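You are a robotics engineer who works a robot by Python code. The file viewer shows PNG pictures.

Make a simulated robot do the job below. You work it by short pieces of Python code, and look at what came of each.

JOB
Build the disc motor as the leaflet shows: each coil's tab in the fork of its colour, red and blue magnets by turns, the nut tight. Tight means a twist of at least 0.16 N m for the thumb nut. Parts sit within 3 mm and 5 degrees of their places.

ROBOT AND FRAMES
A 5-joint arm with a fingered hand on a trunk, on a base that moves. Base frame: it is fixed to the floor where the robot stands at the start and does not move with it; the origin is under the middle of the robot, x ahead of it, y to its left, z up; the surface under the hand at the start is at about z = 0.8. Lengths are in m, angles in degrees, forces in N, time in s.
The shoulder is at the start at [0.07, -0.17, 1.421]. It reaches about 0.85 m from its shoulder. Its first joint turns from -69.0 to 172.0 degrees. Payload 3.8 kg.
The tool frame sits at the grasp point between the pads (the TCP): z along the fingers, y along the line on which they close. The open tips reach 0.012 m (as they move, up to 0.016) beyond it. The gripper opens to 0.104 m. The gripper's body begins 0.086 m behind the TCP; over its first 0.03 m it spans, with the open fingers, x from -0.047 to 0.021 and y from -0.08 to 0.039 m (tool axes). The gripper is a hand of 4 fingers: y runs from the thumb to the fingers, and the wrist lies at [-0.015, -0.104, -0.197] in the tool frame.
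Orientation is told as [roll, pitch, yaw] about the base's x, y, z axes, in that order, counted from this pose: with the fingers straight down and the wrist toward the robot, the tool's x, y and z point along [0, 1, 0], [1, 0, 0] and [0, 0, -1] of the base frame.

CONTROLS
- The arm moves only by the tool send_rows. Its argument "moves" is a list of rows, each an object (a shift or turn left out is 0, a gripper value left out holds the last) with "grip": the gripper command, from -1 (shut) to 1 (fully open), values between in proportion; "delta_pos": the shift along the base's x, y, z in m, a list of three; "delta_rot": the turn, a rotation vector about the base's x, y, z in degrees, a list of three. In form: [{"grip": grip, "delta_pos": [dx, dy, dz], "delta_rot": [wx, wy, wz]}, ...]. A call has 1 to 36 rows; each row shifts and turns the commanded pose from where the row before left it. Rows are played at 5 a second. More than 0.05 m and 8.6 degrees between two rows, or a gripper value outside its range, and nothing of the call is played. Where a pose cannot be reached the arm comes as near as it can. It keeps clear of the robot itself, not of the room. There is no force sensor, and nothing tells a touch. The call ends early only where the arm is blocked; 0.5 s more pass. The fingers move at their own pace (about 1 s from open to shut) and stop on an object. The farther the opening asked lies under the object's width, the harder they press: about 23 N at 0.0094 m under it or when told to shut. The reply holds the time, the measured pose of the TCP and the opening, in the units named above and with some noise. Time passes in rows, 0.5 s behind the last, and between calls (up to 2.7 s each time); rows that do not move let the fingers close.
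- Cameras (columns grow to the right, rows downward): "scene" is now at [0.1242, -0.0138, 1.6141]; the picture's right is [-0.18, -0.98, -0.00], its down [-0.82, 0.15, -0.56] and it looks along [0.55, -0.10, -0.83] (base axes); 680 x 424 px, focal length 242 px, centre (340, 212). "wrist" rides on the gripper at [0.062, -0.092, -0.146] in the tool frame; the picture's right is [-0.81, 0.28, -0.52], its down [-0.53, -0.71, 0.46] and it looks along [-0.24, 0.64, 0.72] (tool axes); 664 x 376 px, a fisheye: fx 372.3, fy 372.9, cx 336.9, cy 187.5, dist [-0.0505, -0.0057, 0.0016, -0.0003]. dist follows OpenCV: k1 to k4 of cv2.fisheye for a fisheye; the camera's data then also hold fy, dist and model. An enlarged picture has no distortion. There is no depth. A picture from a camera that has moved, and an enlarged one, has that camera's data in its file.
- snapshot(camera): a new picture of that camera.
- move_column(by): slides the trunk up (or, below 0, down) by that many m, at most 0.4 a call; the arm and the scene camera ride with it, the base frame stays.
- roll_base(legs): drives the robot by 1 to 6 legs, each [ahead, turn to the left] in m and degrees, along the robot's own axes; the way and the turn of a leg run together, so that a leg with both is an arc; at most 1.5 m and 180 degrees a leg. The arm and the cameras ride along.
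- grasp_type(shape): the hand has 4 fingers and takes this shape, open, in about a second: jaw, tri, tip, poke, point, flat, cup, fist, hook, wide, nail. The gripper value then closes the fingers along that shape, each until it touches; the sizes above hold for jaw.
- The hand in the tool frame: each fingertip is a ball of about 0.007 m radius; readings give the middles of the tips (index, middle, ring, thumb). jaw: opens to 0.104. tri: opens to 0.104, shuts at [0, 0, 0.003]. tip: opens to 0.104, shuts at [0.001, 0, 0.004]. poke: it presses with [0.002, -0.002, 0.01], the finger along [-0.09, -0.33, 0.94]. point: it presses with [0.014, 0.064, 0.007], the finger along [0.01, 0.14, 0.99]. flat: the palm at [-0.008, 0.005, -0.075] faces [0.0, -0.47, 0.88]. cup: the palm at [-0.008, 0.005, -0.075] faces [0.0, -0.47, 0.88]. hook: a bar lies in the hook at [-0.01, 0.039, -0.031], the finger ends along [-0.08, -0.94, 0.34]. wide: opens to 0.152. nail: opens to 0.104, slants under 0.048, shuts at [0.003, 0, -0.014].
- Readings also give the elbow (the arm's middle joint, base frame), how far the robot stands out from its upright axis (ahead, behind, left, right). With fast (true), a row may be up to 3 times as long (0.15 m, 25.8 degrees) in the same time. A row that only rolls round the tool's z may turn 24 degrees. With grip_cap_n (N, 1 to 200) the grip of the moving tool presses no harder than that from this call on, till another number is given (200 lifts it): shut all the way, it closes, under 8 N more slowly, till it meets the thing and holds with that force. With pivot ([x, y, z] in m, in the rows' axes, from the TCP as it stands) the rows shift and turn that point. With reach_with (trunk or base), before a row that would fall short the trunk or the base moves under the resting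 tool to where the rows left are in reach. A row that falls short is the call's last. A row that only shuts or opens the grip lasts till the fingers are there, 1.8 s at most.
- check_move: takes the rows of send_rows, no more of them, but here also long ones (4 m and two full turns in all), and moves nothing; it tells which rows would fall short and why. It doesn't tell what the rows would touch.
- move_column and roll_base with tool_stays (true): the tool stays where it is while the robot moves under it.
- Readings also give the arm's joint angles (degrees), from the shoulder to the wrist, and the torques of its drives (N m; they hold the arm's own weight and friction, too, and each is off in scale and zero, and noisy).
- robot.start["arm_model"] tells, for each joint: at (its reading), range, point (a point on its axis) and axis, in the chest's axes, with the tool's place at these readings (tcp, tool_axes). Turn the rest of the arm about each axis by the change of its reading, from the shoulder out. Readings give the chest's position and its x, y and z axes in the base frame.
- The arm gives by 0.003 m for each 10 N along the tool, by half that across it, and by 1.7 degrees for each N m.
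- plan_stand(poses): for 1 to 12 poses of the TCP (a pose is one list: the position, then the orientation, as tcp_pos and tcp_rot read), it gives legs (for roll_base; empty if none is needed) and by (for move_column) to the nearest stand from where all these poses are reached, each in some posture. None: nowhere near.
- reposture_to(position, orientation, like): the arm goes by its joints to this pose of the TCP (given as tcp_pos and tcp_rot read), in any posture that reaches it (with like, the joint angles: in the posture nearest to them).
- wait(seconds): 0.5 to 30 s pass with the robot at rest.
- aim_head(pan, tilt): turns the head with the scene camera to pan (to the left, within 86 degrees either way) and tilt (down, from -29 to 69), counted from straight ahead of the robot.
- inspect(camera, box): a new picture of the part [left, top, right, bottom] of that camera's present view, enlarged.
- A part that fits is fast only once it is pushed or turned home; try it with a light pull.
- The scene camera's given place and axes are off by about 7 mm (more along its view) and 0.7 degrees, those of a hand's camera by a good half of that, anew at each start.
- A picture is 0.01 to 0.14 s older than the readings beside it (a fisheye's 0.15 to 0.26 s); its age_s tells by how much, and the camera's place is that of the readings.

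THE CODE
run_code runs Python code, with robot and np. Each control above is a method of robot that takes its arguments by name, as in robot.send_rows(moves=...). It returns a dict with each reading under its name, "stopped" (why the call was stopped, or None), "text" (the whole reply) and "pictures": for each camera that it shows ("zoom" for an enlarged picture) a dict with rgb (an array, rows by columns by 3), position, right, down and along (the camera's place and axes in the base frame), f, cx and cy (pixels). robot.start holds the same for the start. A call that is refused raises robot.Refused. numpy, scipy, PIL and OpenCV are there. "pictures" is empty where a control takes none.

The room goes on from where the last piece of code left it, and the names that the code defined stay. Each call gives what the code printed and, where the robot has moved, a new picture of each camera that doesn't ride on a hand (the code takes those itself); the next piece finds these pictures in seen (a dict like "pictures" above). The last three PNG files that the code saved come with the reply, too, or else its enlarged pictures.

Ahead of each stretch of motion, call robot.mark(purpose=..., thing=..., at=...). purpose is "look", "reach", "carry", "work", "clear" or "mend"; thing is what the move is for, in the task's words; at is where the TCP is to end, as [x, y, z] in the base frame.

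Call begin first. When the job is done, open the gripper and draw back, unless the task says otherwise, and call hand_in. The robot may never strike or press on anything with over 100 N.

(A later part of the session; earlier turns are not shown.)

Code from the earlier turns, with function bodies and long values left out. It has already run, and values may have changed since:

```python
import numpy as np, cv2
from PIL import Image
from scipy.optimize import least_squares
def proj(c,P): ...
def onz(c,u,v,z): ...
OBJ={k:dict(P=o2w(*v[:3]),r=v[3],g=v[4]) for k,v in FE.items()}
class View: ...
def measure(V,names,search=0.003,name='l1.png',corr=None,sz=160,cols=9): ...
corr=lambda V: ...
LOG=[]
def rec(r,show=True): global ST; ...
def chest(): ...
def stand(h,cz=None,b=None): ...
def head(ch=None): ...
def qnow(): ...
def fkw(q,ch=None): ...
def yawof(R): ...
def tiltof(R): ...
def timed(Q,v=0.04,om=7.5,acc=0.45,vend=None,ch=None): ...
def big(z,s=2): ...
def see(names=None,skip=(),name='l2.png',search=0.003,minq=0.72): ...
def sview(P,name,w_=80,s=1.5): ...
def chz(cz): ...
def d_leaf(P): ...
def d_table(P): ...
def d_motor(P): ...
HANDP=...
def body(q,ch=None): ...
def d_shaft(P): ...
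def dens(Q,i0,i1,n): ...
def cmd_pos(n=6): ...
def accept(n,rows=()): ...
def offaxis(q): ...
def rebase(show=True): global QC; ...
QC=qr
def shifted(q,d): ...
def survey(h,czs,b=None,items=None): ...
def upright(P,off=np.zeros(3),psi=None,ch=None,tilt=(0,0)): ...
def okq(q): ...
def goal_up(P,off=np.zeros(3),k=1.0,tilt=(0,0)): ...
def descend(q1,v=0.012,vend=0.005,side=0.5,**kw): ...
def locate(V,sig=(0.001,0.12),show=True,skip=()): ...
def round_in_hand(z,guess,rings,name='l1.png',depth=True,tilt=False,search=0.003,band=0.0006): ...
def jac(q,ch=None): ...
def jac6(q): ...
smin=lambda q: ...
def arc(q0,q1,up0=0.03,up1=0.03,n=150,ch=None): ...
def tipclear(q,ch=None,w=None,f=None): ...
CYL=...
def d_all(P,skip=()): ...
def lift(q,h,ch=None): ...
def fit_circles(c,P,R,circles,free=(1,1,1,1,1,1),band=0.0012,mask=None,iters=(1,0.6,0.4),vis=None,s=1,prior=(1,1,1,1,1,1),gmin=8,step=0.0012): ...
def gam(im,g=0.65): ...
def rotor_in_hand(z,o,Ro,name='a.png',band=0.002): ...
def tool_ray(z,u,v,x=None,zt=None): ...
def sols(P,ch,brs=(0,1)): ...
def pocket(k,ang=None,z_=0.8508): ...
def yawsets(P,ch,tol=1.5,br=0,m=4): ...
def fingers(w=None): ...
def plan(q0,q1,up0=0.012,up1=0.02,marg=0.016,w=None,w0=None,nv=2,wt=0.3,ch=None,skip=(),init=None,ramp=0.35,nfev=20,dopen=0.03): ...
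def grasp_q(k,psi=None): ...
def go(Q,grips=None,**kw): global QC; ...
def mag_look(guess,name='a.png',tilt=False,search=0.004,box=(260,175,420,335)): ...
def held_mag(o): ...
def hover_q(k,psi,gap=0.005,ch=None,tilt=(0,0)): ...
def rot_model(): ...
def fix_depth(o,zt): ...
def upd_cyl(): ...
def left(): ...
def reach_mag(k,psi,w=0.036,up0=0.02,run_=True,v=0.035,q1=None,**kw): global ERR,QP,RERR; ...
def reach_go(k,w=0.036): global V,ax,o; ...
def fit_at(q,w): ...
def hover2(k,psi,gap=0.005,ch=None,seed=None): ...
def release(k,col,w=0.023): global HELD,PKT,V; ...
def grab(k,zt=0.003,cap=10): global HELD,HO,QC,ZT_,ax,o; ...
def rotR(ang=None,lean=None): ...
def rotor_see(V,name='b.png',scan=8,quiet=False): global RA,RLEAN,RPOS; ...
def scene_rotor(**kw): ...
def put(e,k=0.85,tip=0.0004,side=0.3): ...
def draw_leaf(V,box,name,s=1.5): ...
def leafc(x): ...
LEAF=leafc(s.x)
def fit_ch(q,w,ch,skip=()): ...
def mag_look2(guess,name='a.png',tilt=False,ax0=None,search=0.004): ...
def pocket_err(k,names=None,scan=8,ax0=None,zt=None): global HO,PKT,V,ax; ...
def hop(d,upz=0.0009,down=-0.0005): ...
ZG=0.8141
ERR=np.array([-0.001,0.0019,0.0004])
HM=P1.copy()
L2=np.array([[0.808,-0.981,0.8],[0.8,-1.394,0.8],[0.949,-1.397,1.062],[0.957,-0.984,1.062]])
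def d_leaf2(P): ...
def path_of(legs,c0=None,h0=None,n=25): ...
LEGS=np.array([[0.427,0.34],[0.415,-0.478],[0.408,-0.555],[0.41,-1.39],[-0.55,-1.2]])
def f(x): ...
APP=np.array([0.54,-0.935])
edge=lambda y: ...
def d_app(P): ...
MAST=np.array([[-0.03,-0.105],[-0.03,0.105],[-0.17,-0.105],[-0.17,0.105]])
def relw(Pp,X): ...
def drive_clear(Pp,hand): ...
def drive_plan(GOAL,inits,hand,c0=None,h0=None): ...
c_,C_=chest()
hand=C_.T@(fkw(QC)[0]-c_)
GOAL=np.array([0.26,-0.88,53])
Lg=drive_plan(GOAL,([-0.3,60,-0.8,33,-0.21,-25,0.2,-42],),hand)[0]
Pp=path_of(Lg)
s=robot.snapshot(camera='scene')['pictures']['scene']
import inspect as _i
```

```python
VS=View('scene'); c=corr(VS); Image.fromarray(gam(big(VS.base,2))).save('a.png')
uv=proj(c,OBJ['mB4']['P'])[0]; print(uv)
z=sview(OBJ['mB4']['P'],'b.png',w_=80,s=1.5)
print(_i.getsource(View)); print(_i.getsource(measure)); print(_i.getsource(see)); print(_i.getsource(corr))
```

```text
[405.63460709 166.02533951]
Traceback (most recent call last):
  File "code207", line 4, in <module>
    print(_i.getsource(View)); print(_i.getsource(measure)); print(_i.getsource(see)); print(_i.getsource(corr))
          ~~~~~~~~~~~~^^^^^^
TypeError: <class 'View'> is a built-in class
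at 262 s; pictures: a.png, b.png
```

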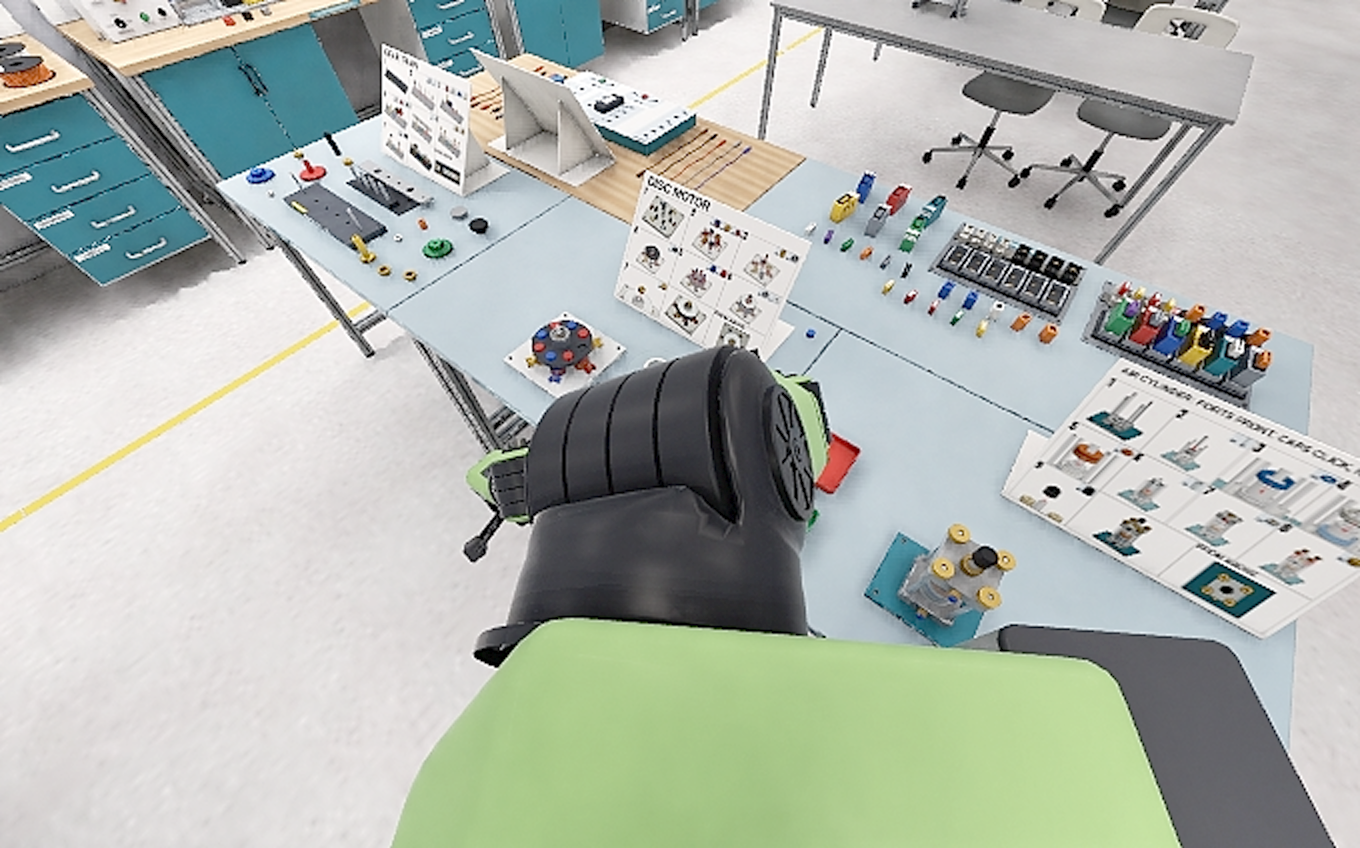

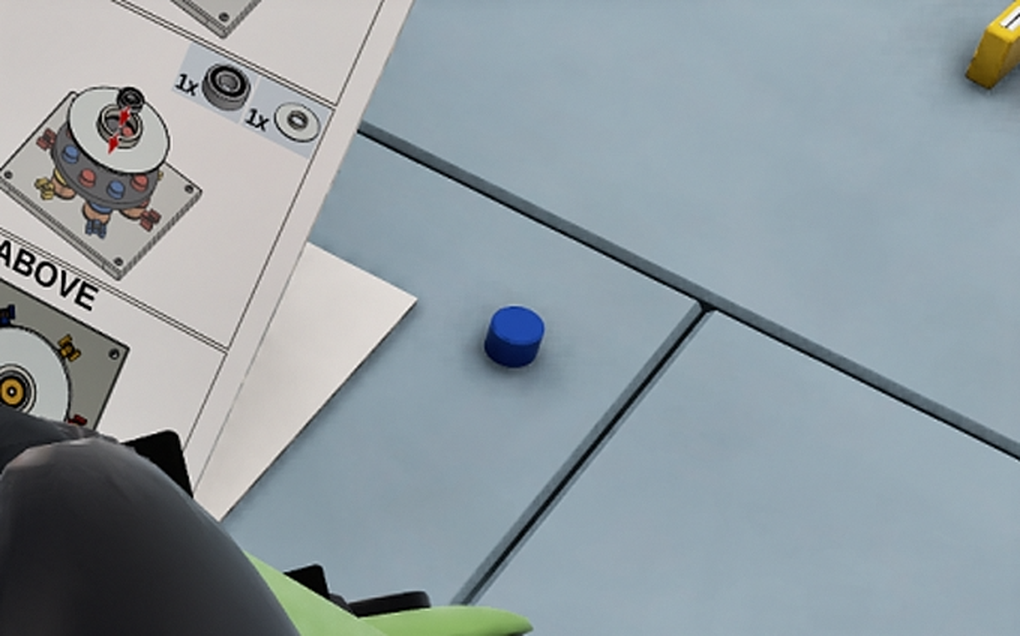

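```python
VS=View('scene'); measure(VS,['s1','s2','s3','s4','mB4'],0.012,'a.png',corr); print({k:(v[0].round(4),round(v[1]*1e3,2),round(v[2],2)) for k,v in VS.obs.items()}); print({k:OBJ[k]['P'].round(4) for k in VS.obs})
c=corr(VS)
# apparatus top and base, leaflet corners
for nm,(u,v,z_) in {'knob':(985,556,1.0),'knob.95':(985,556,0.95),'teal1':(902,531,0.808),'teal2':(865,594,0.808),'LB':(614,294,0.80),'LT':(646,169,1.062),'RT':(812,238,1.062),'foot':(795,328,0.80),'L2bl':(1002,493,0.8),'L2br':(1265,637,0.8),'L2tl':(1120,358,1.06)}.items(): print(nm,onz(c,u/2,v/2,z_).round(3))
print(L2,LEAF)
p,R=fkw(QC); print('hand rel',chest()[1].T@(p-chest()[0]))
GOAL=np.array([0.26,-0.88,53.]); out=drive_plan(GOAL,([-0.3,-34,0.2,-38],[-0.2,-30,0.1,-40],[-0.3,-50,0.25,-20]),hand)
```

```text
{'s1': (array([0.6602, 0.0305, 0.8148]), np.float64(2.76), np.float64(0.94)), 's2': (array([ 0.6555, -0.1448,  0.8148]), np.float64(2.81), np.float64(0.91)), 's3': (array([0.4855, 0.0347, 0.8148]), np.float64(2.76), np.float64(0.84)), 's4': (array([ 0.4811, -0.1403,  0.8148]), np.float64(2.71), np.float64(0.82)), 'mB4': (array([ 0.9694, -0.4795,  0.811 ]), np.float64(9.93), np.float64(0.93))}
{'s1': array([0.645 , 0.0223, 0.8148]), 's2': array([ 0.6415, -0.1518,  0.8148]), 's3': array([0.4709, 0.0258, 0.8148]), 's4': array([ 0.4674, -0.1484,  0.8148]), 'mB4': array([ 0.9588, -0.4839,  0.811 ])}
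knob [ 0.533 -0.929  1.   ]
knob.95 [ 0.566 -0.945  0.95 ]
teal1 [ 0.615 -0.854  0.808]
teal2 [ 0.47  -0.847  0.808]
LB [ 0.786 -0.011  0.8  ]
LT [ 0.932 -0.017  1.062]
RT [ 0.932 -0.435  1.062]
foot [ 0.958 -0.443  0.8  ]
L2bl [ 0.809 -0.98   0.8  ]
L2br [ 0.802 -1.404  0.8  ]
L2tl [ 0.955 -0.983  1.06 ]
[[ 0.808 -0.981  0.8  ]
 [ 0.8   -1.394  0.8  ]
 [ 0.949 -1.397  1.062]
 [ 0.957 -0.984  1.062]] [[ 0.77624191 -0.01996496  0.801     ]
 [ 0.76808231 -0.44137809  0.801     ]
 [ 0.91700522 -0.4442616   1.06222957]
 [ 0.92516482 -0.02284847  1.06222957]]
hand rel [ 0.32665813 -0.33656341 -0.46359167]
1.523 [[-0.311, -25.841], [0.236, -43.841]] [ 0.249 -0.877 52.784] [1.206 0.432 0.359 0.366 0.745] mast 0.050 app 0.107 leaf 0.232
1.523 [[-0.311, -25.841], [0.236, -43.841]] [ 0.249 -0.877 52.784] [1.206 0.432 0.359 0.366 0.745] mast 0.050 app 0.107 leaf 0.232
1.523 [[-0.311, -25.841], [0.236, -43.841]] [ 0.249 -0.877 52.784] [1.206 0.432 0.359 0.366 0.745] mast 0.050 app 0.107 leaf 0.232
at 262 s; pictures: a.png
```

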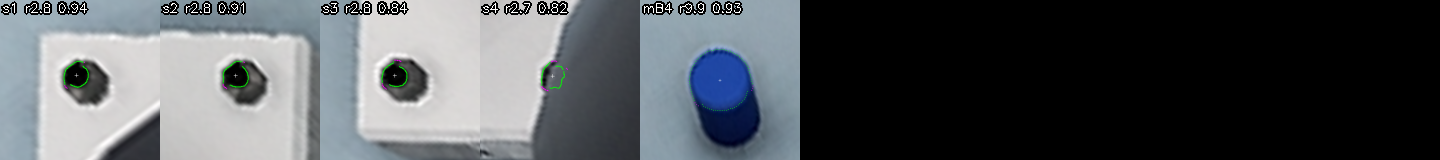

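```python
print([(l['clock'],l['cut short']) for l in LOG if 'cut short' in l])
print([(l['clock'],l['stopped']) for l in LOG if l.get('stopped')])
c=corr(VS)
for k,v in VS.obs.items():
    uv=proj(VS.base,v[0])[0]; P=onz(c,uv[0],uv[1],v[0][2]); print(k,P.round(4),((P-OBJ[k]['P'])*1e3).round(1))
import glob,os
fs=sorted(glob.glob('code*'))[:5]; print(fs)
import linecache
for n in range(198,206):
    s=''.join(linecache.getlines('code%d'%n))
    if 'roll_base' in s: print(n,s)
```

```text
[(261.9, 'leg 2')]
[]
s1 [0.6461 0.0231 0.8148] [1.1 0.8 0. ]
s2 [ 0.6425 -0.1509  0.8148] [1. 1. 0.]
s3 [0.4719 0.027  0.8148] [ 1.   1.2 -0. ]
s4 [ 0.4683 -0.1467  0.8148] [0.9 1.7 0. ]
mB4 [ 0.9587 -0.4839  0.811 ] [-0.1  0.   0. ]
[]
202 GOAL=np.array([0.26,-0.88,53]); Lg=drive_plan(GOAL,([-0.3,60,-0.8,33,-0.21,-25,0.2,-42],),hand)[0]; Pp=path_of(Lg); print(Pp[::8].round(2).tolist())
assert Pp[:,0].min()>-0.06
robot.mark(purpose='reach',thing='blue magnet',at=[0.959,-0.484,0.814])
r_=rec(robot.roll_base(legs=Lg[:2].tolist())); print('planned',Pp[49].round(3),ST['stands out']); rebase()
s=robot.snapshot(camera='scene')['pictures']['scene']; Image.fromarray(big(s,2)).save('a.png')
at 262 s; pictures: none, as the robot has not moved
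```

```python
print(Lg.round(3),Pp[24].round(3),Pp[49].round(3)); print(Pp[:50:4].round(3))
print(MAST)
s=robot.snapshot(camera='wrist')['pictures']['wrist']; Image.fromarray(gam(big(s,2))).save('a.png')
print([ (i,l['clock'],l['robot x, y, heading']) for i,l in enumerate(LOG) if i>0 and l['robot x, y, heading']!=LOG[i-1]['robot x, y, heading']])
```

```text
[[ -0.     26.853]
 [ -0.994  72.897]
 [ -0.298 -33.894]
 [  0.204 -38.038]] [ 0.131  0.137 52.017] [ 1.06000e-01 -7.91000e-01  1.24914e+02]
[[ 1.31000e-01  1.37000e-01  2.62370e+01]
 [ 1.31000e-01  1.37000e-01  3.05340e+01]
 [ 1.31000e-01  1.37000e-01  3.48310e+01]
 [ 1.31000e-01  1.37000e-01  3.91270e+01]
 [ 1.31000e-01  1.37000e-01  4.34240e+01]
 [ 1.31000e-01  1.37000e-01  4.77200e+01]
 [ 1.31000e-01  1.37000e-01  5.20170e+01]
 [ 4.70000e-02  3.00000e-03  6.36800e+01]
 [-9.00000e-03 -1.46000e-01  7.53440e+01]
 [-3.30000e-02 -3.03000e-01  8.70070e+01]
 [-2.60000e-02 -4.62000e-01  9.86710e+01]
 [ 1.40000e-02 -6.15000e-01  1.10335e+02]
 [ 8.40000e-02 -7.58000e-01  1.21998e+02]]
[[-0.03  -0.105]
 [-0.03   0.105]
 [-0.17  -0.105]
 [-0.17   0.105]]
[(3, 3.5, [0.001, -0.0006, 20.6]), (15, 29.8, [-0.0016, -0.0009, 53.7]), (18, 34.4, [-0.0016, -0.001, 53.7]), (19, 36.3, [-0.0016, -0.0009, 53.7]), (21, 38.6, [-0.0, 0.0038, 49.7]), (22, 42.3, [-0.0001, 0.0038, 49.8]), (37, 70.3, [0.1307, 0.1398, 43.1]), (38, 71.1, [0.1307, 0.1397, 43.1]), (39, 72.8, [0.1307, 0.1398, 43.1]), (41, 77.1, [0.1307, 0.1397, 43.1]), (42, 82.2, [0.1307, 0.1398, 43.1]), (47, 88.1, [0.1307, 0.1397, 43.1]), (48, 90.3, [0.1313, 0.1396, 5.5]), (58, 115.8, [0.1334, 0.1368, 25.2]), (74, 144.6, [0.1334, 0.1369, 25.2]), (75, 146.3, [0.1334, 0.1368, 25.2]), (78, 149.2, [0.1335, 0.1369, 25.2]), (79, 150.4, [0.1334, 0.1368, 25.2]), (80, 152.9, [0.1334, 0.1369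, 25.2]), (135, 261.9, [0.0804, -0.8054, 122.5])]
at 262 s; pictures: a.png
```

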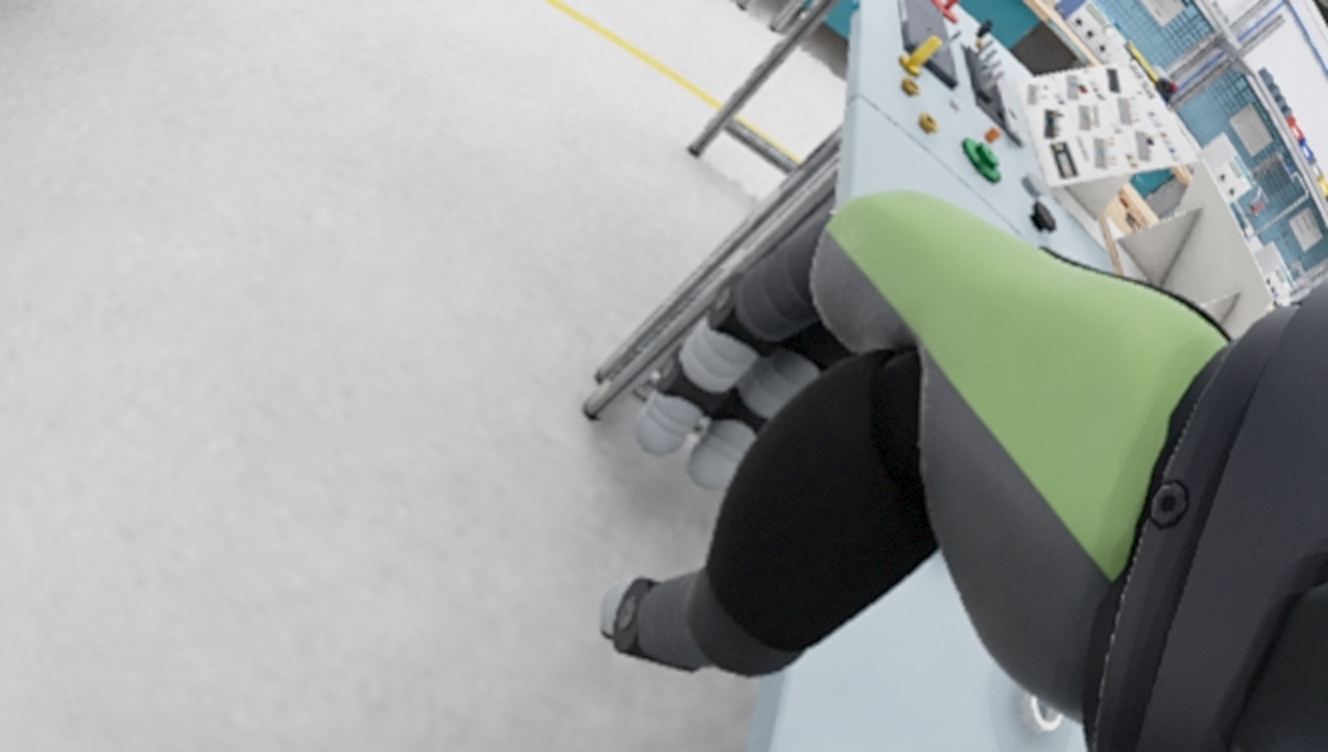

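```python
def rect_clear(Pp):
    d=LEGS[None]-Pp[:,None,:2]; h=np.radians(Pp[:,2])[:,None]; a=d[...,0]*np.cos(h)+d[...,1]*np.sin(h); l=-d[...,0]*np.sin(h)+d[...,1]*np.cos(h)
    da,dl=np.abs(a)-0.272,np.abs(l)-0.309; return np.where((da>0)&(dl>0),np.hypot(da,dl),np.maximum(da,dl))-0.017
def drive_plan2(GOAL,inits,hand,c0=None,h0=None,mr=0.055,mm=0.045,ma=0.09,ml=0.11,wg=(100,100,1)):
    c0=chest()[0][:2] if c0 is None else np.array(c0); out=[]
    def f(x):
        Pp=path_of(x.reshape(-1,2),c0,h0,n=10); D,M,A,Lf=drive_clear(Pp,hand); Rc=rect_clear(Pp)
        return np.r_[(Pp[-1]-GOAL)*wg,100*np.minimum(Rc-mr,0).ravel(),100*np.minimum(M-mm,0).ravel(),60*np.minimum(A-ma,0),60*np.minimum(Lf-ml,0),np.sqrt(np.abs(x[::2])+1e-4)*0.5,np.sqrt(np.abs(x[1::2])/90+1e-4)*0.5]
    for x0 in inits:
        so=least_squares(f,x0,x_scale=np.tile([0.1,10],len(x0)//2)); Lg=so.x.reshape(-1,2); Pp=path_of(Lg,c0,h0); D,M,A,Lf=drive_clear(Pp,hand)
        print(round(so.cost,3),Lg.round(3).tolist(),Pp[-1].round(3),'rect',rect_clear(Pp).min(0).round(3),'mast %.3f app %.3f leaf %.3f'%(M.min(),A.min(),Lf.min())); out.append(Lg)
    return out
Pp=path_of([[-0.311,-25.841],[0.236,-43.841]]); print(rect_clear(Pp).min(0).round(3))
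out=drive_plan2(GOAL,([-0.3,-34,0.2,-38],[-0.2,-20,0.05,-40,0.15,-10],[-0.1,10,-0.15,-40,0.2,-40]),hand)
h2=hand+[0,0,0.1]; out2=drive_plan2(GOAL,([-0.3,-34,0.2,-38],[-0.2,-30,0.0,-47,0.16,8]),h2)
q=upright(np.array([0.958,-0.485,0.814]),psi=35,ch=stand(53,1.25,(0.26,-0.88)),tilt=(-5,0)); print(q)
```

```text
[0.778 0.098 0.047 0.026 0.362]
2.172 [[-0.299, -22.904], [0.222, -46.887]] [ 0.243 -0.876 52.676] rect [0.777 0.1   0.049 0.048 0.364] mast 0.041 app 0.115 leaf 0.235
0.685 [[-0.293, -22.651], [0.215, -53.805], [0.007, 6.985]] [ 0.255 -0.876 52.995] rect [0.777 0.099 0.049 0.05  0.359] mast 0.043 app 0.096 leaf 0.192
1.777 [[-0.089, -2.712], [-0.202, -23.107], [0.21, -43.88]] [ 0.247 -0.877 52.768] rect [0.771 0.101 0.046 0.05  0.367] mast 0.042 app 0.117 leaf 0.233
2.172 [[-0.299, -22.904], [0.222, -46.887]] [ 0.243 -0.876 52.676] rect [0.777 0.1   0.049 0.048 0.364] mast 0.041 app 0.135 leaf 0.274
0.377 [[-0.247, -18.997], [0.146, -69.406], [0.04, 18.932]] [ 0.259 -0.879 52.996] rect [0.776 0.1   0.049 0.052 0.345] mast 0.043 app 0.089 leaf 0.225
[ 49.5807491   12.3581339   34.2093826  -43.0874296   11.99720187]
at 262 s; pictures: none, as the robot has not moved
```

```python
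robot.mark(purpose='reach',thing='blue magnet',at=[0.958,-0.485,0.814])
lg=[[-0.288,-23.0]]; Pp=path_of(lg); r_=rec(robot.roll_base(legs=lg)); print('planned',Pp[-1].round(3),head(),r_.get('cut short')); rebase()
s=robot.snapshot(camera='scene')['pictures']['scene']; Image.fromarray(gam(big(s,2))).save('a.png')
out=drive_plan2(GOAL,([0.2,-45],[0.215,-53.8,0.007,7]),hand)
```

```text
t 264.5 stop None tcp [0.4604, -0.6844, 0.9904] [0.0, 0.3, 62.6] w 0.0349 q [-29.0, 37.6, 0.0, 127.2, 0.0, -73.6, 62.9] chest [0.1831, -1.0638, 1.4527] base [0.1836, -1.061, 99.8]
planned [ 0.187 -1.075 99.466] 99.72419592153639 None
rebase by [0.87 0.74 1.37] cmd-joints [0.34 0.54 0.75]
4.878 [[0.203, -47.247]] [ 0.23  -0.873 52.477] rect [0.838 0.137 0.071 0.072 0.357] mast 0.056 app 0.110 leaf 0.244
0.78 [[0.199, -56.846], [0.013, 10.109]] [ 0.253 -0.874 52.988] rect [0.817 0.112 0.054 0.051 0.352] mast 0.053 app 0.084 leaf 0.184
at 264 s; pictures: scene, a.png
```

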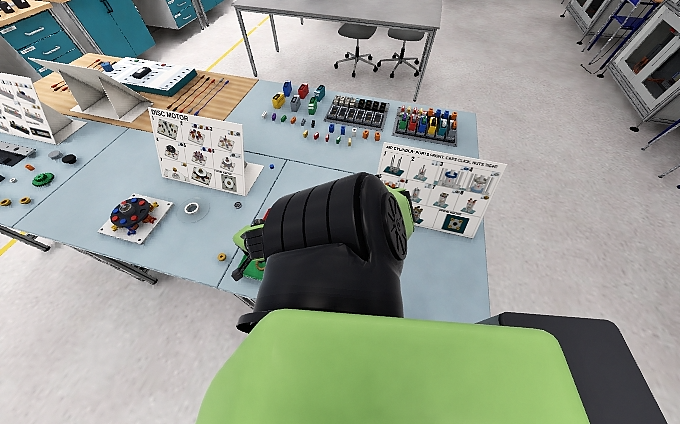

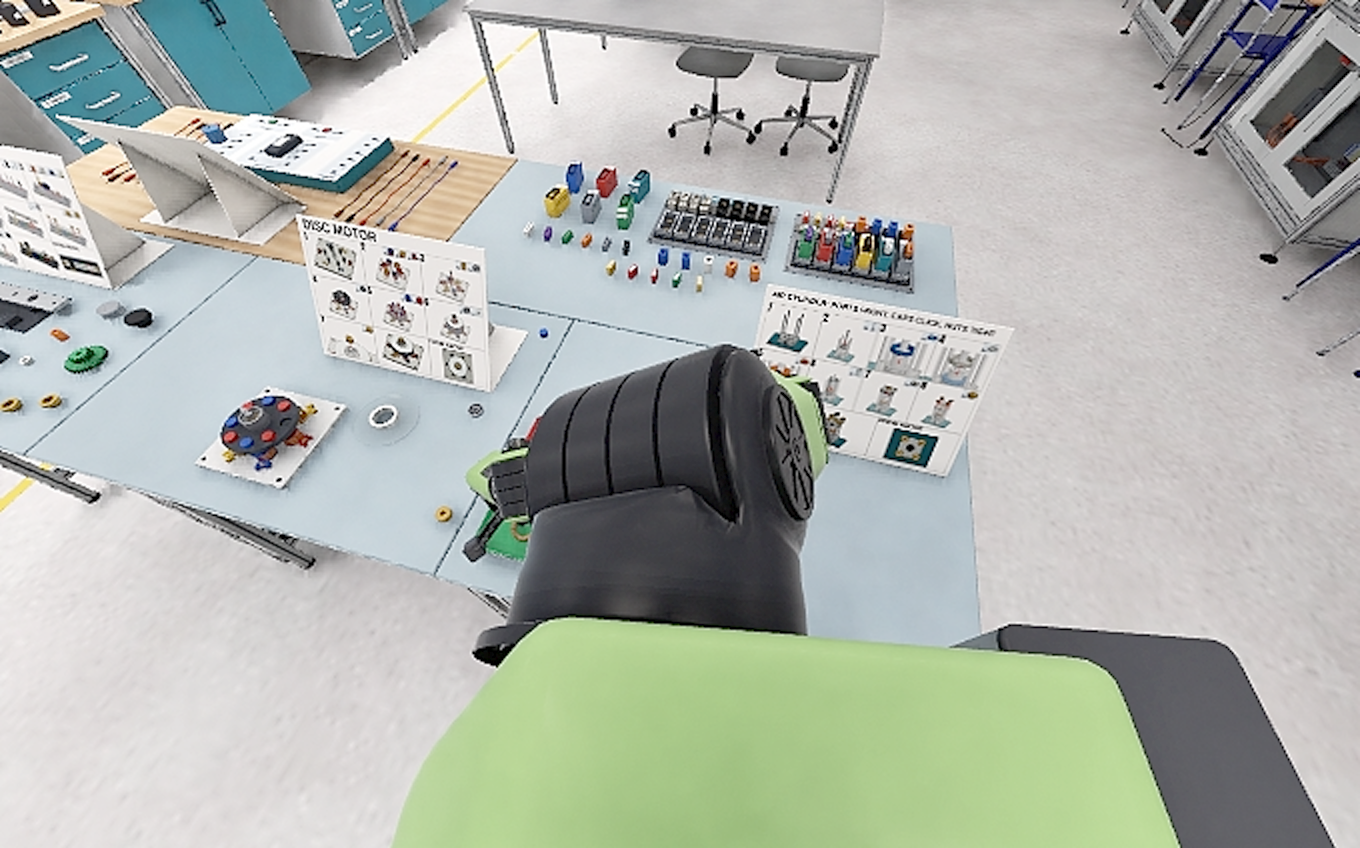

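```python
MB=np.array([0.9580,-0.4845,0.814]); OBJ['mB4']['P'][:2]=MB[:2]; CYL['mB4'][:2]=MB[:2].tolist()
def clr(q,ch=None):
    P,r_=body(q,ch); return {n:(round(float((f(P)-r_).min()),3),int((f(P)-r_).argmin())) for n,f in (('leaf',d_leaf),('app',d_app),('leaf2',d_leaf2))}
print(HANDP)
for a,t in ((0.22,-47),(0.22,-50),(0.225,-53),(0.22,-56),(0.21,-56)):
    Pp=path_of([[a,t]]); D,M,A,Lf=drive_clear(Pp,hand); print(a,t,Pp[-1].round(3),rect_clear(Pp).min(0).round(3)[2:4],'mast %.3f app %.3f leaf %.3f'%(M.min(),A.min(),Lf.min()))
    for cz in (1.22,1.25,1.28):
        ch=stand(Pp[-1,2],cz,Pp[-1,:2])
        for tl in ((-5,0),(0,0)):
            try:
                q=upright(MB,psi=35,ch=ch,tilt=tl); p,R=fkw(q,ch); print('   ',cz,tl,q.round(0),'yaw %.0f'%yawof(R),((p-MB)*1e3).round(1),clr(q,ch))
            except Exception as e: print('   ',cz,tl,'none')
```

```text
[[ 0.01   0.028 -0.07   0.013]
 [-0.01   0.028 -0.072  0.014]
 [-0.032  0.026 -0.078  0.014]
 [ 0.005  0.    -0.098  0.018]
 [-0.029  0.    -0.1    0.018]
 [-0.013 -0.025 -0.115  0.034]
 [-0.015 -0.055 -0.14   0.038]
 [ 0.003 -0.03  -0.075  0.02 ]
 [ 0.066 -0.1   -0.156  0.025]
 [ 0.03  -0.085 -0.155  0.015]
 [-0.015 -0.104 -0.197  0.058]]
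0.22 -47 [ 0.234 -0.856 52.724] [0.056 0.074] mast 0.056 app 0.124 leaf 0.255
    1.22 (-5, 0) [ 50.  15.  39. -49.  14.] yaw 30 [-0.  0.  0.] {'leaf': (0.025, 24), 'app': (0.045, 5), 'leaf2': (0.292, 7)}
    1.22 (0, 0) [ 57.  15.  27. -49.  13.] yaw 29 [-0.  0. -0.] {'leaf': (0.015, 24), 'app': (0.072, 5), 'leaf2': (0.309, 7)}
    1.25 (-5, 0) [ 52.  15.  28. -40.  13.] yaw 31 [0. 0. 0.] {'leaf': (0.027, 24), 'app': (0.079, 5), 'leaf2': (0.311, 7)}
    1.25 (0, 0) none
    1.28 (-5, 0) none
    1.28 (0, 0) none
0.22 -50 [ 0.239 -0.858 49.724] [0.051 0.074] mast 0.057 app 0.114 leaf 0.232
    1.22 (-5, 0) [ 52.  11.  35. -47.  10.] yaw 33 [-0. -0. -0.] {'leaf': (0.03, 24), 'app': (0.048, 5), 'leaf2': (0.292, 7)}
    1.22 (0, 0) [ 61.  11.  19. -44.   9.] yaw 33 [-0.  0.  0.] {'leaf': (0.021, 24), 'app': (0.084, 5), 'leaf2': (0.313, 7)}
    1.25 (-5, 0) [ 56.  11.  21. -36.   9.] yaw 34 [0. 0. 0.] {'leaf': (0.031, 24), 'app': (0.089, 5), 'leaf2': (0.314, 7)}
    1.25 (0, 0) none
    1.28 (-5, 0) none
    1.28 (0, 0) none
0.225 -53 [ 0.246 -0.856 46.724] [0.041 0.071] mast 0.057 app 0.108 leaf 0.213
    1.22 (-5, 0) [ 53.   8.  34. -46.   7.] yaw 35 [-0. -0.  0.] {'leaf': (0.034, 24), 'app': (0.048, 5), 'leaf2': (0.291, 7)}
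    1.22 (0, 0) none
    1.25 (-5, 0) none
    1.25 (0, 0) none
    1.28 (-5, 0) none
    1.28 (0, 0) none
0.22 -56 [ 0.249 -0.863 43.724] [0.039 0.063] mast 0.057 app 0.097 leaf 0.192
    1.22 (-5, 0) [ 60.   5.  21. -39.   3.] yaw 37 [ 0.  0. -0.] {'leaf': (0.039, 24), 'app': (0.067, 5), 'leaf2': (0.298, 7)}
    1.22 (0, 0) none
    1.25 (-5, 0) none
    1.25 (0, 0) none
    1.28 (-5, 0) none
    1.28 (0, 0) none
0.21 -56 [ 0.246 -0.872 43.724] [0.047 0.058] mast 0.057 app 0.092 leaf 0.190
    1.22 (-5, 0) none
    1.22 (0, 0) none
    1.25 (-5, 0) none
    1.25 (0, 0) none
    1.28 (-5, 0) none
    1.28 (0, 0) none
at 264 s; pictures: none, as the robot has not moved
```

```python
lg=[[0.22,-49.0]]; Pp=path_of(lg); r_=rec(robot.roll_base(legs=lg)); print('planned',Pp[-1].round(3),head(),r_.get('cut short')); rebase()
r_=rec(robot.aim_head(pan=-22,tilt=56))
s=robot.snapshot(camera='scene')['pictures']['scene']; Image.fromarray(gam(big(s,2))).save('a.png')
for cz in (1.21,1.225,1.24,1.255):
    for tl in ((-5,0),(-3,0),(-5,3),(-5,-3)):
        try:
            ch=chz(cz); q=upright(MB,psi=35,ch=ch,tilt=tl); p,R=fkw(q,ch); print('   ',cz,tl,q.round(0),'yaw %.0f'%yawof(R),((p-MB)*1e3).round(1),clr(q,ch))
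        except Exception as e: print('   ',cz,tl,'none',e)
```

```text
t 267.5 stop None tcp [0.706, -0.8238, 0.9902] [0.0, 0.4, 12.9] w 0.0349 q [-29.0, 37.6, 0.0, 127.2, 0.0, -73.6, 62.9] chest [0.2397, -0.8561, 1.4546] base [0.2404, -0.857, 50.1]
planned [ 0.238 -0.857 50.724] 50.0058951529499 None
rebase by [-1.97 -0.87 -1.73] cmd-joints [-1.34 -0.78 -0.98]
t 269.2 stop None tcp [0.7057, -0.8241, 0.9902] [0.0, 0.4, 12.9] w 0.0349 q [-29.0, 37.6, 0.0, 127.2, 0.0, -73.6, 62.9] chest [0.2393, -0.8562, 1.4546] base [0.2404, -0.857, 50.1]
    1.21 (-5, 0) [ 51.  12.  40. -50.  11.] yaw 32 [ 0.  0. -0.] {'leaf': (0.029, 24), 'app': (0.036, 5), 'leaf2': (0.286, 7)}
    1.21 (-3, 0) [ 53.  12.  36. -50.  11.] yaw 32 [ 0.  0. -0.] {'leaf': (0.025, 24), 'app': (0.046, 5), 'leaf2': (0.292, 7)}
    1.21 (-5, 3) [ 51.  12.  40. -50.  16.] yaw 28 [ 0.  0. -0.] {'leaf': (0.027, 24), 'app': (0.034, 5), 'leaf2': (0.284, 7)}
    1.21 (-5, -3) [ 51.  12.  39. -50.   6.] yaw 36 [ 0.  0. -0.] {'leaf': (0.032, 24), 'app': (0.038, 5), 'leaf2': (0.288, 7)}
    1.225 (-5, 0) [ 52.  12.  35. -46.  11.] yaw 33 [ 0.  0. -0.] {'leaf': (0.029, 24), 'app': (0.051, 5), 'leaf2': (0.294, 7)}
    1.225 (-3, 0) [ 54.  12.  31. -46.  11.] yaw 32 [ 0.  0. -0.] {'leaf': (0.025, 24), 'app': (0.062, 5), 'leaf2': (0.3, 7)}
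    1.225 (-5, 3) [ 51.  12.  36. -46.  16.] yaw 29 [ 0.  0. -0.] {'leaf': (0.027, 24), 'app': (0.048, 5), 'leaf2': (0.292, 7)}
    1.225 (-5, -3) [ 52.  12.  35. -46.   6.] yaw 36 [ 0.  0. -0.] {'leaf': (0.032, 24), 'app': (0.052, 5), 'leaf2': (0.296, 7)}
    1.24 (-5, 0) [ 53.  12.  30. -42.  10.] yaw 33 [ 0.  0. -0.] {'leaf': (0.03, 24), 'app': (0.069, 5), 'leaf2': (0.303, 7)}
    1.24 (-3, 0) [ 57.  12.  23. -41.  10.] yaw 33 [ 0.  0. -0.] {'leaf': (0.026, 24), 'app': (0.083, 5), 'leaf2': (0.311, 7)}
    1.24 (-5, 3) [ 52.  12.  31. -42.  15.] yaw 29 [ 0.  0. -0.] {'leaf': (0.028, 24), 'app': (0.066, 5), 'leaf2': (0.301, 7)}
    1.24 (-5, -3) [ 53.  11.  29. -41.   6.] yaw 37 [ 0.  0. -0.] {'leaf': (0.033, 24), 'app': (0.07, 5), 'leaf2': (0.305, 7)}
    1.255 (-5, 0) [ 56.  11.  21. -35.  10.] yaw 33 [ 0.  0. -0.] {'leaf': (0.031, 24), 'app': (0.094, 5), 'leaf2': (0.316, 10)}
    1.255 (-3, 0) none min() iterable argument is empty
    1.255 (-5, 3) [ 55.  12.  22. -36.  14.] yaw 30 [ 0.  0. -0.] {'leaf': (0.029, 24), 'app': (0.089, 5), 'leaf2': (0.313, 10)}
    1.255 (-5, -3) [ 57.  11.  19. -35.   5.] yaw 37 [ 0.  0. -0.] {'leaf': (0.034, 24), 'app': (0.096, 5), 'leaf2': (0.318, 10)}
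at 269 s; pictures: scene, a.png
```

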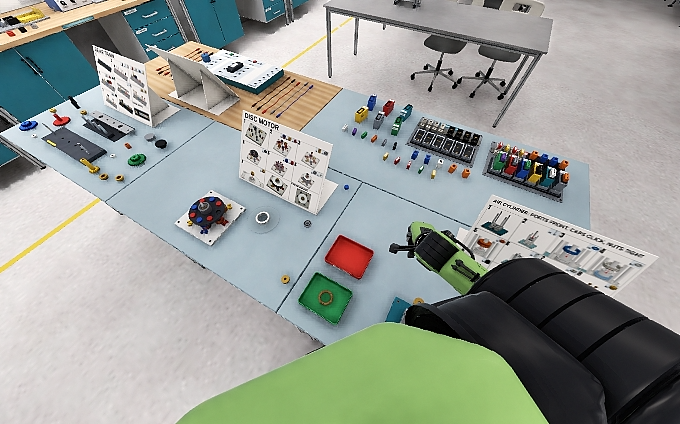

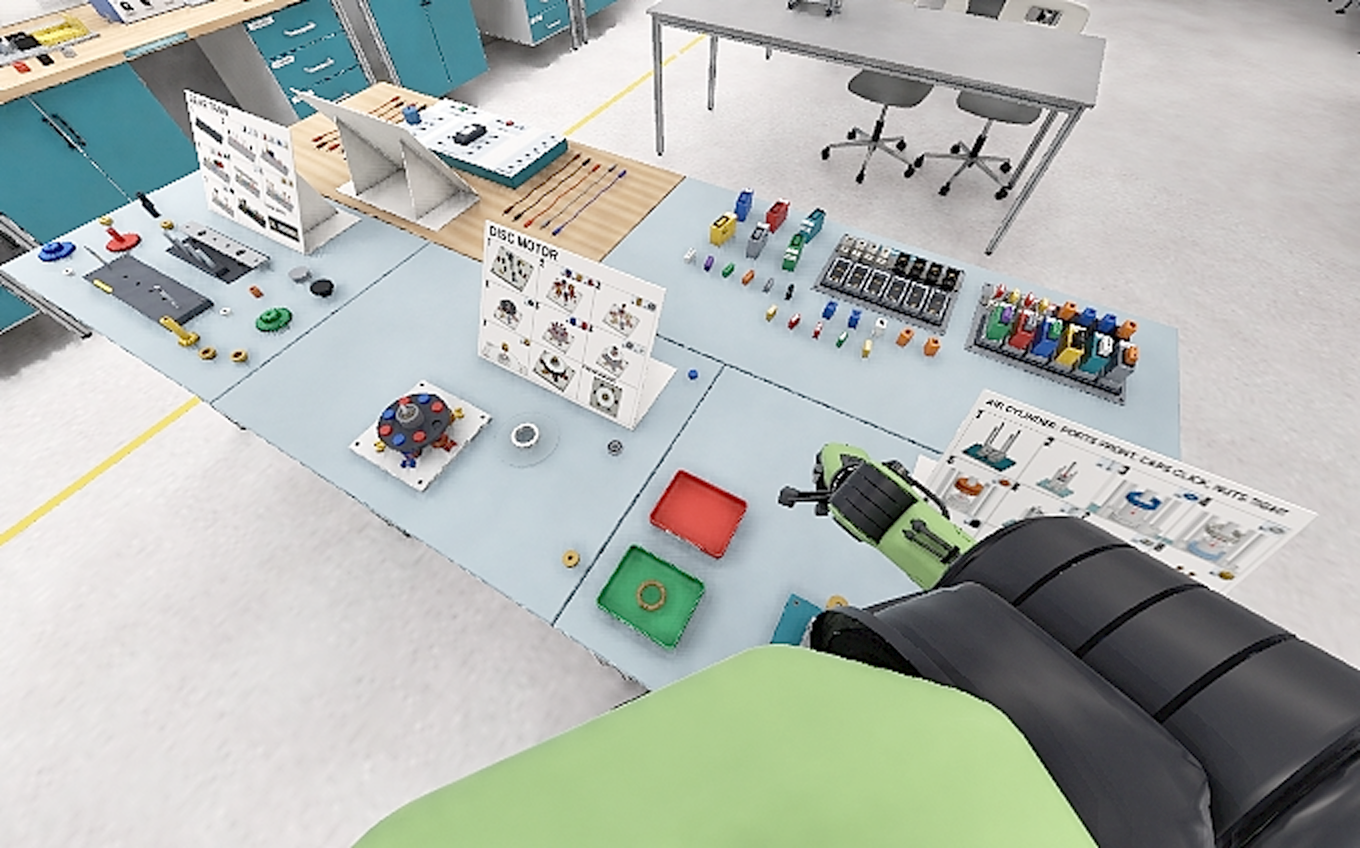

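```python
VS=View('scene'); measure(VS,['s1','s2','s3','s4','ring','bR','nut','mB4'],0.005,None,corr); c=corr(VS)
for k,v in VS.obs.items():
    uv=proj(VS.base,v[0])[0]; P=onz(c,uv[0],uv[1],v[0][2]); print(k,P.round(4),((P-OBJ[k]['P'])*1e3).round(1),round(v[1]*1e3,1),round(v[2],2))
vis=gam(big(VS.base,2))
for P in LEAF: u=proj(c,P)[0]*2; print(u.round(1))
CZG=1.24; chg=chz(CZG); qg=upright(MB-ERR*0,psi=35,ch=chg,tilt=(-5,-1.5)); print(qg,yawof(fkw(qg,chg)[1]))
Qp=np.array([QC+(qg-QC)*t for t in np.linspace(0,1,41)])
for q in Qp[::4]: p,R=fkw(q); print(q.round(0),p.round(3),tiltof(R).round(0),round(yawof(R)),clr(q))
for cz in np.arange(1.455,1.235,-0.03): print(round(cz,3),clr(qg,chz(cz)))
```

```text
s1 [0.6457 0.0241 0.8148] [ 0.7  1.8 -0. ] 2.7 0.97
s2 [ 0.6422 -0.15    0.8148] [0.7 1.8 0. ] 2.9 0.8
s3 [0.4715 0.0281 0.8148] [0.6 2.3 0. ] 2.8 0.91
s4 [ 0.4677 -0.1472  0.8148] [0.3 1.2 0. ] 2.4 0.84
ring [ 0.6481 -0.2571  0.8151] [0.5 0.9 0. ] 21.5 1.0
bR [ 0.7144 -0.4304  0.8082] [0.6 0.8 0. ] 13.0 1.0
nut [ 0.4817 -0.4865  0.8147] [0.6 0.5 0. ] 13.9 0.94
mB4 [ 0.9588 -0.4831  0.811 ] [0.8 1.4 0. ] 10.0 0.94
[479.4 356. ]
[633.5 430.8]
[667.  290.3]
[486.3 220.7]
[ 53.28687096  11.50100868  29.20023681 -41.48466759   8.02629398] 34.780021897548394
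[-29.  38. 127. -73.  63.] [ 0.706 -0.824  0.991] [ 0. -0.] 13 {'leaf': (0.385, 16), 'app': (0.088, 23), 'leaf2': (0.221, 18)}
[-21.  35. 117. -70.  57.] [ 0.754 -0.805  0.974] [-1. -1.] 13 {'leaf': (0.35, 16), 'app': (0.113, 22), 'leaf2': (0.198, 18)}
[-13.  32. 108. -67.  52.] [ 0.798 -0.785  0.962] [-3. -2.] 13 {'leaf': (0.318, 16), 'app': (0.106, 12), 'leaf2': (0.189, 18)}
[ -5.  30.  98. -64.  46.] [ 0.838 -0.76   0.953] [-3. -2.] 13 {'leaf': (0.288, 16), 'app': (0.094, 7), 'leaf2': (0.196, 18)}
[  4.  27.  88. -61.  41.] [ 0.872 -0.732  0.948] [-4. -2.] 14 {'leaf': (0.257, 16), 'app': (0.09, 7), 'leaf2': (0.217, 18)}
[ 12.  25.  78. -57.  36.] [ 0.901 -0.698  0.947] [-4. -2.] 16 {'leaf': (0.224, 16), 'app': (0.094, 7), 'leaf2': (0.243, 22)}
[ 20.  22.  68. -54.  30.] [ 0.924 -0.661  0.952] [-4. -2.] 18 {'leaf': (0.189, 16), 'app': (0.105, 7), 'leaf2': (0.264, 26)}
[ 29.  19.  59. -51.  25.] [ 0.942 -0.619  0.962] [-4. -1.] 21 {'leaf': (0.151, 16), 'app': (0.125, 7), 'leaf2': (0.288, 12)}
[ 37.  17.  49. -48.  19.] [ 0.953 -0.575  0.978] [-4. -1.] 25 {'leaf': (0.11, 16), 'app': (0.159, 7), 'leaf2': (0.313, 12)}
[ 45.  14.  39. -45.  14.] [ 0.959 -0.53   1.   ] [-4. -1.] 30 {'leaf': (0.073, 16), 'app': (0.201, 7), 'leaf2': (0.345, 11)}
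[ 53.  12.  29. -41.   8.] [ 0.958 -0.484  1.029] [-5. -2.] 35 {'leaf': (0.049, 23), 'app': (0.249, 7), 'leaf2': (0.381, 11)}
1.455 {'leaf': (0.049, 23), 'app': (0.249, 7), 'leaf2': (0.381, 11)}
1.425 {'leaf': (0.038, 23), 'app': (0.223, 7), 'leaf2': (0.369, 11)}
1.395 {'leaf': (0.031, 19), 'app': (0.197, 7), 'leaf2': (0.358, 11)}
1.365 {'leaf': (0.037, 19), 'app': (0.172, 7), 'leaf2': (0.348, 10)}
1.335 {'leaf': (0.043, 21), 'app': (0.148, 6), 'leaf2': (0.338, 10)}
1.305 {'leaf': (0.051, 21), 'app': (0.122, 6), 'leaf2': (0.328, 10)}
1.275 {'leaf': (0.042, 24), 'app': (0.098, 6), 'leaf2': (0.318, 7)}
1.245 {'leaf': (0.033, 24), 'app': (0.074, 5), 'leaf2': (0.306, 7)}
at 269 s; pictures: 2119_zoom.png, 2120_zoom.png, 2121_zoom.png
```

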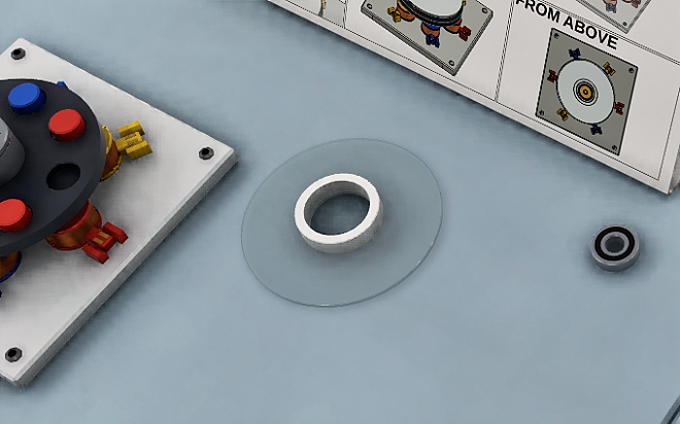

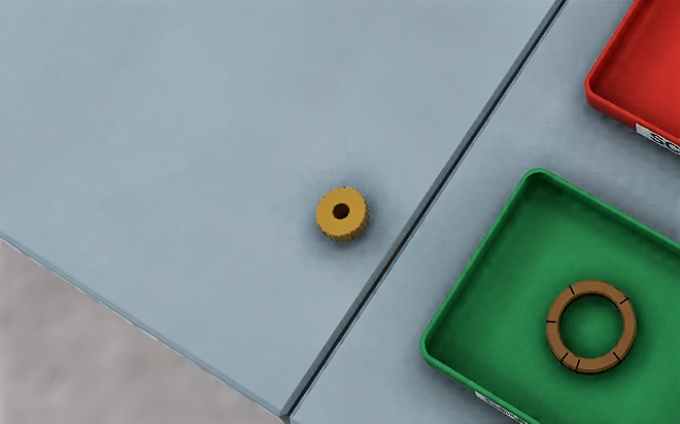

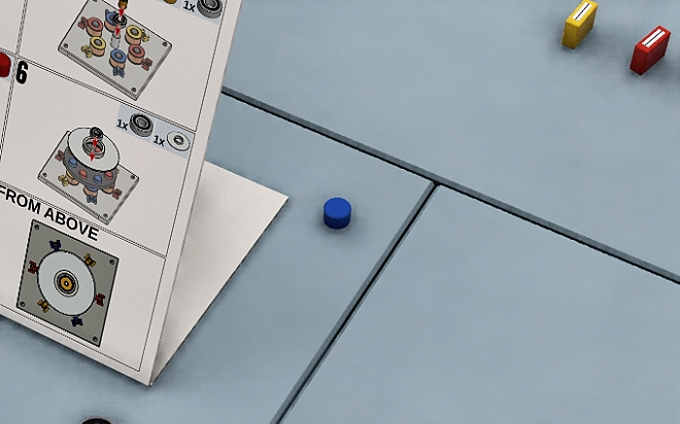

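```python
robot.mark(purpose='reach',thing='blue magnet',at=MB.tolist())
qg=upright(MB+[0.0006,-0.0006,0],psi=35,ch=chg,tilt=(-5,-1.0))
QP=timed(np.array([QC+(qg-QC)*t for t in np.linspace(0,1,61)]),v=0.04,vend=0.015); print(len(QP)); go(QP)
print(clr(qnow()),(np.array(ST['tcp_pos'])-MB).round(4))
s=robot.snapshot(camera='scene')['pictures']['scene']; Image.fromarray(gam(big(s,2))).save('a.png')
s=robot.snapshot(camera='wrist')['pictures']['wrist']; Image.fromarray(gam(big(s,2))).save('b.png')
```

```text
17
t 272.8 stop None tcp [0.9587, -0.4844, 1.0285] [-0.9, -5.0, 34.1] w 0.0349 q [54.0, 11.5, 0.0, 28.0, 0.0, -40.9, 8.7] chest [0.2392, -0.8562, 1.4546] base [0.2402, -0.8572, 50.1]
q-qc [ 0.73 -0.09 -1.19  0.59 -0.16]
rebase by [0.53 0.38 0.1 ] cmd-joints [-0.14 -1.87 -1.38]
{'leaf': (0.049, 23), 'app': (0.253, 7), 'leaf2': (0.383, 11)} [7.000e-04 1.000e-04 2.145e-01]
at 273 s; pictures: scene, a.png, b.png
```

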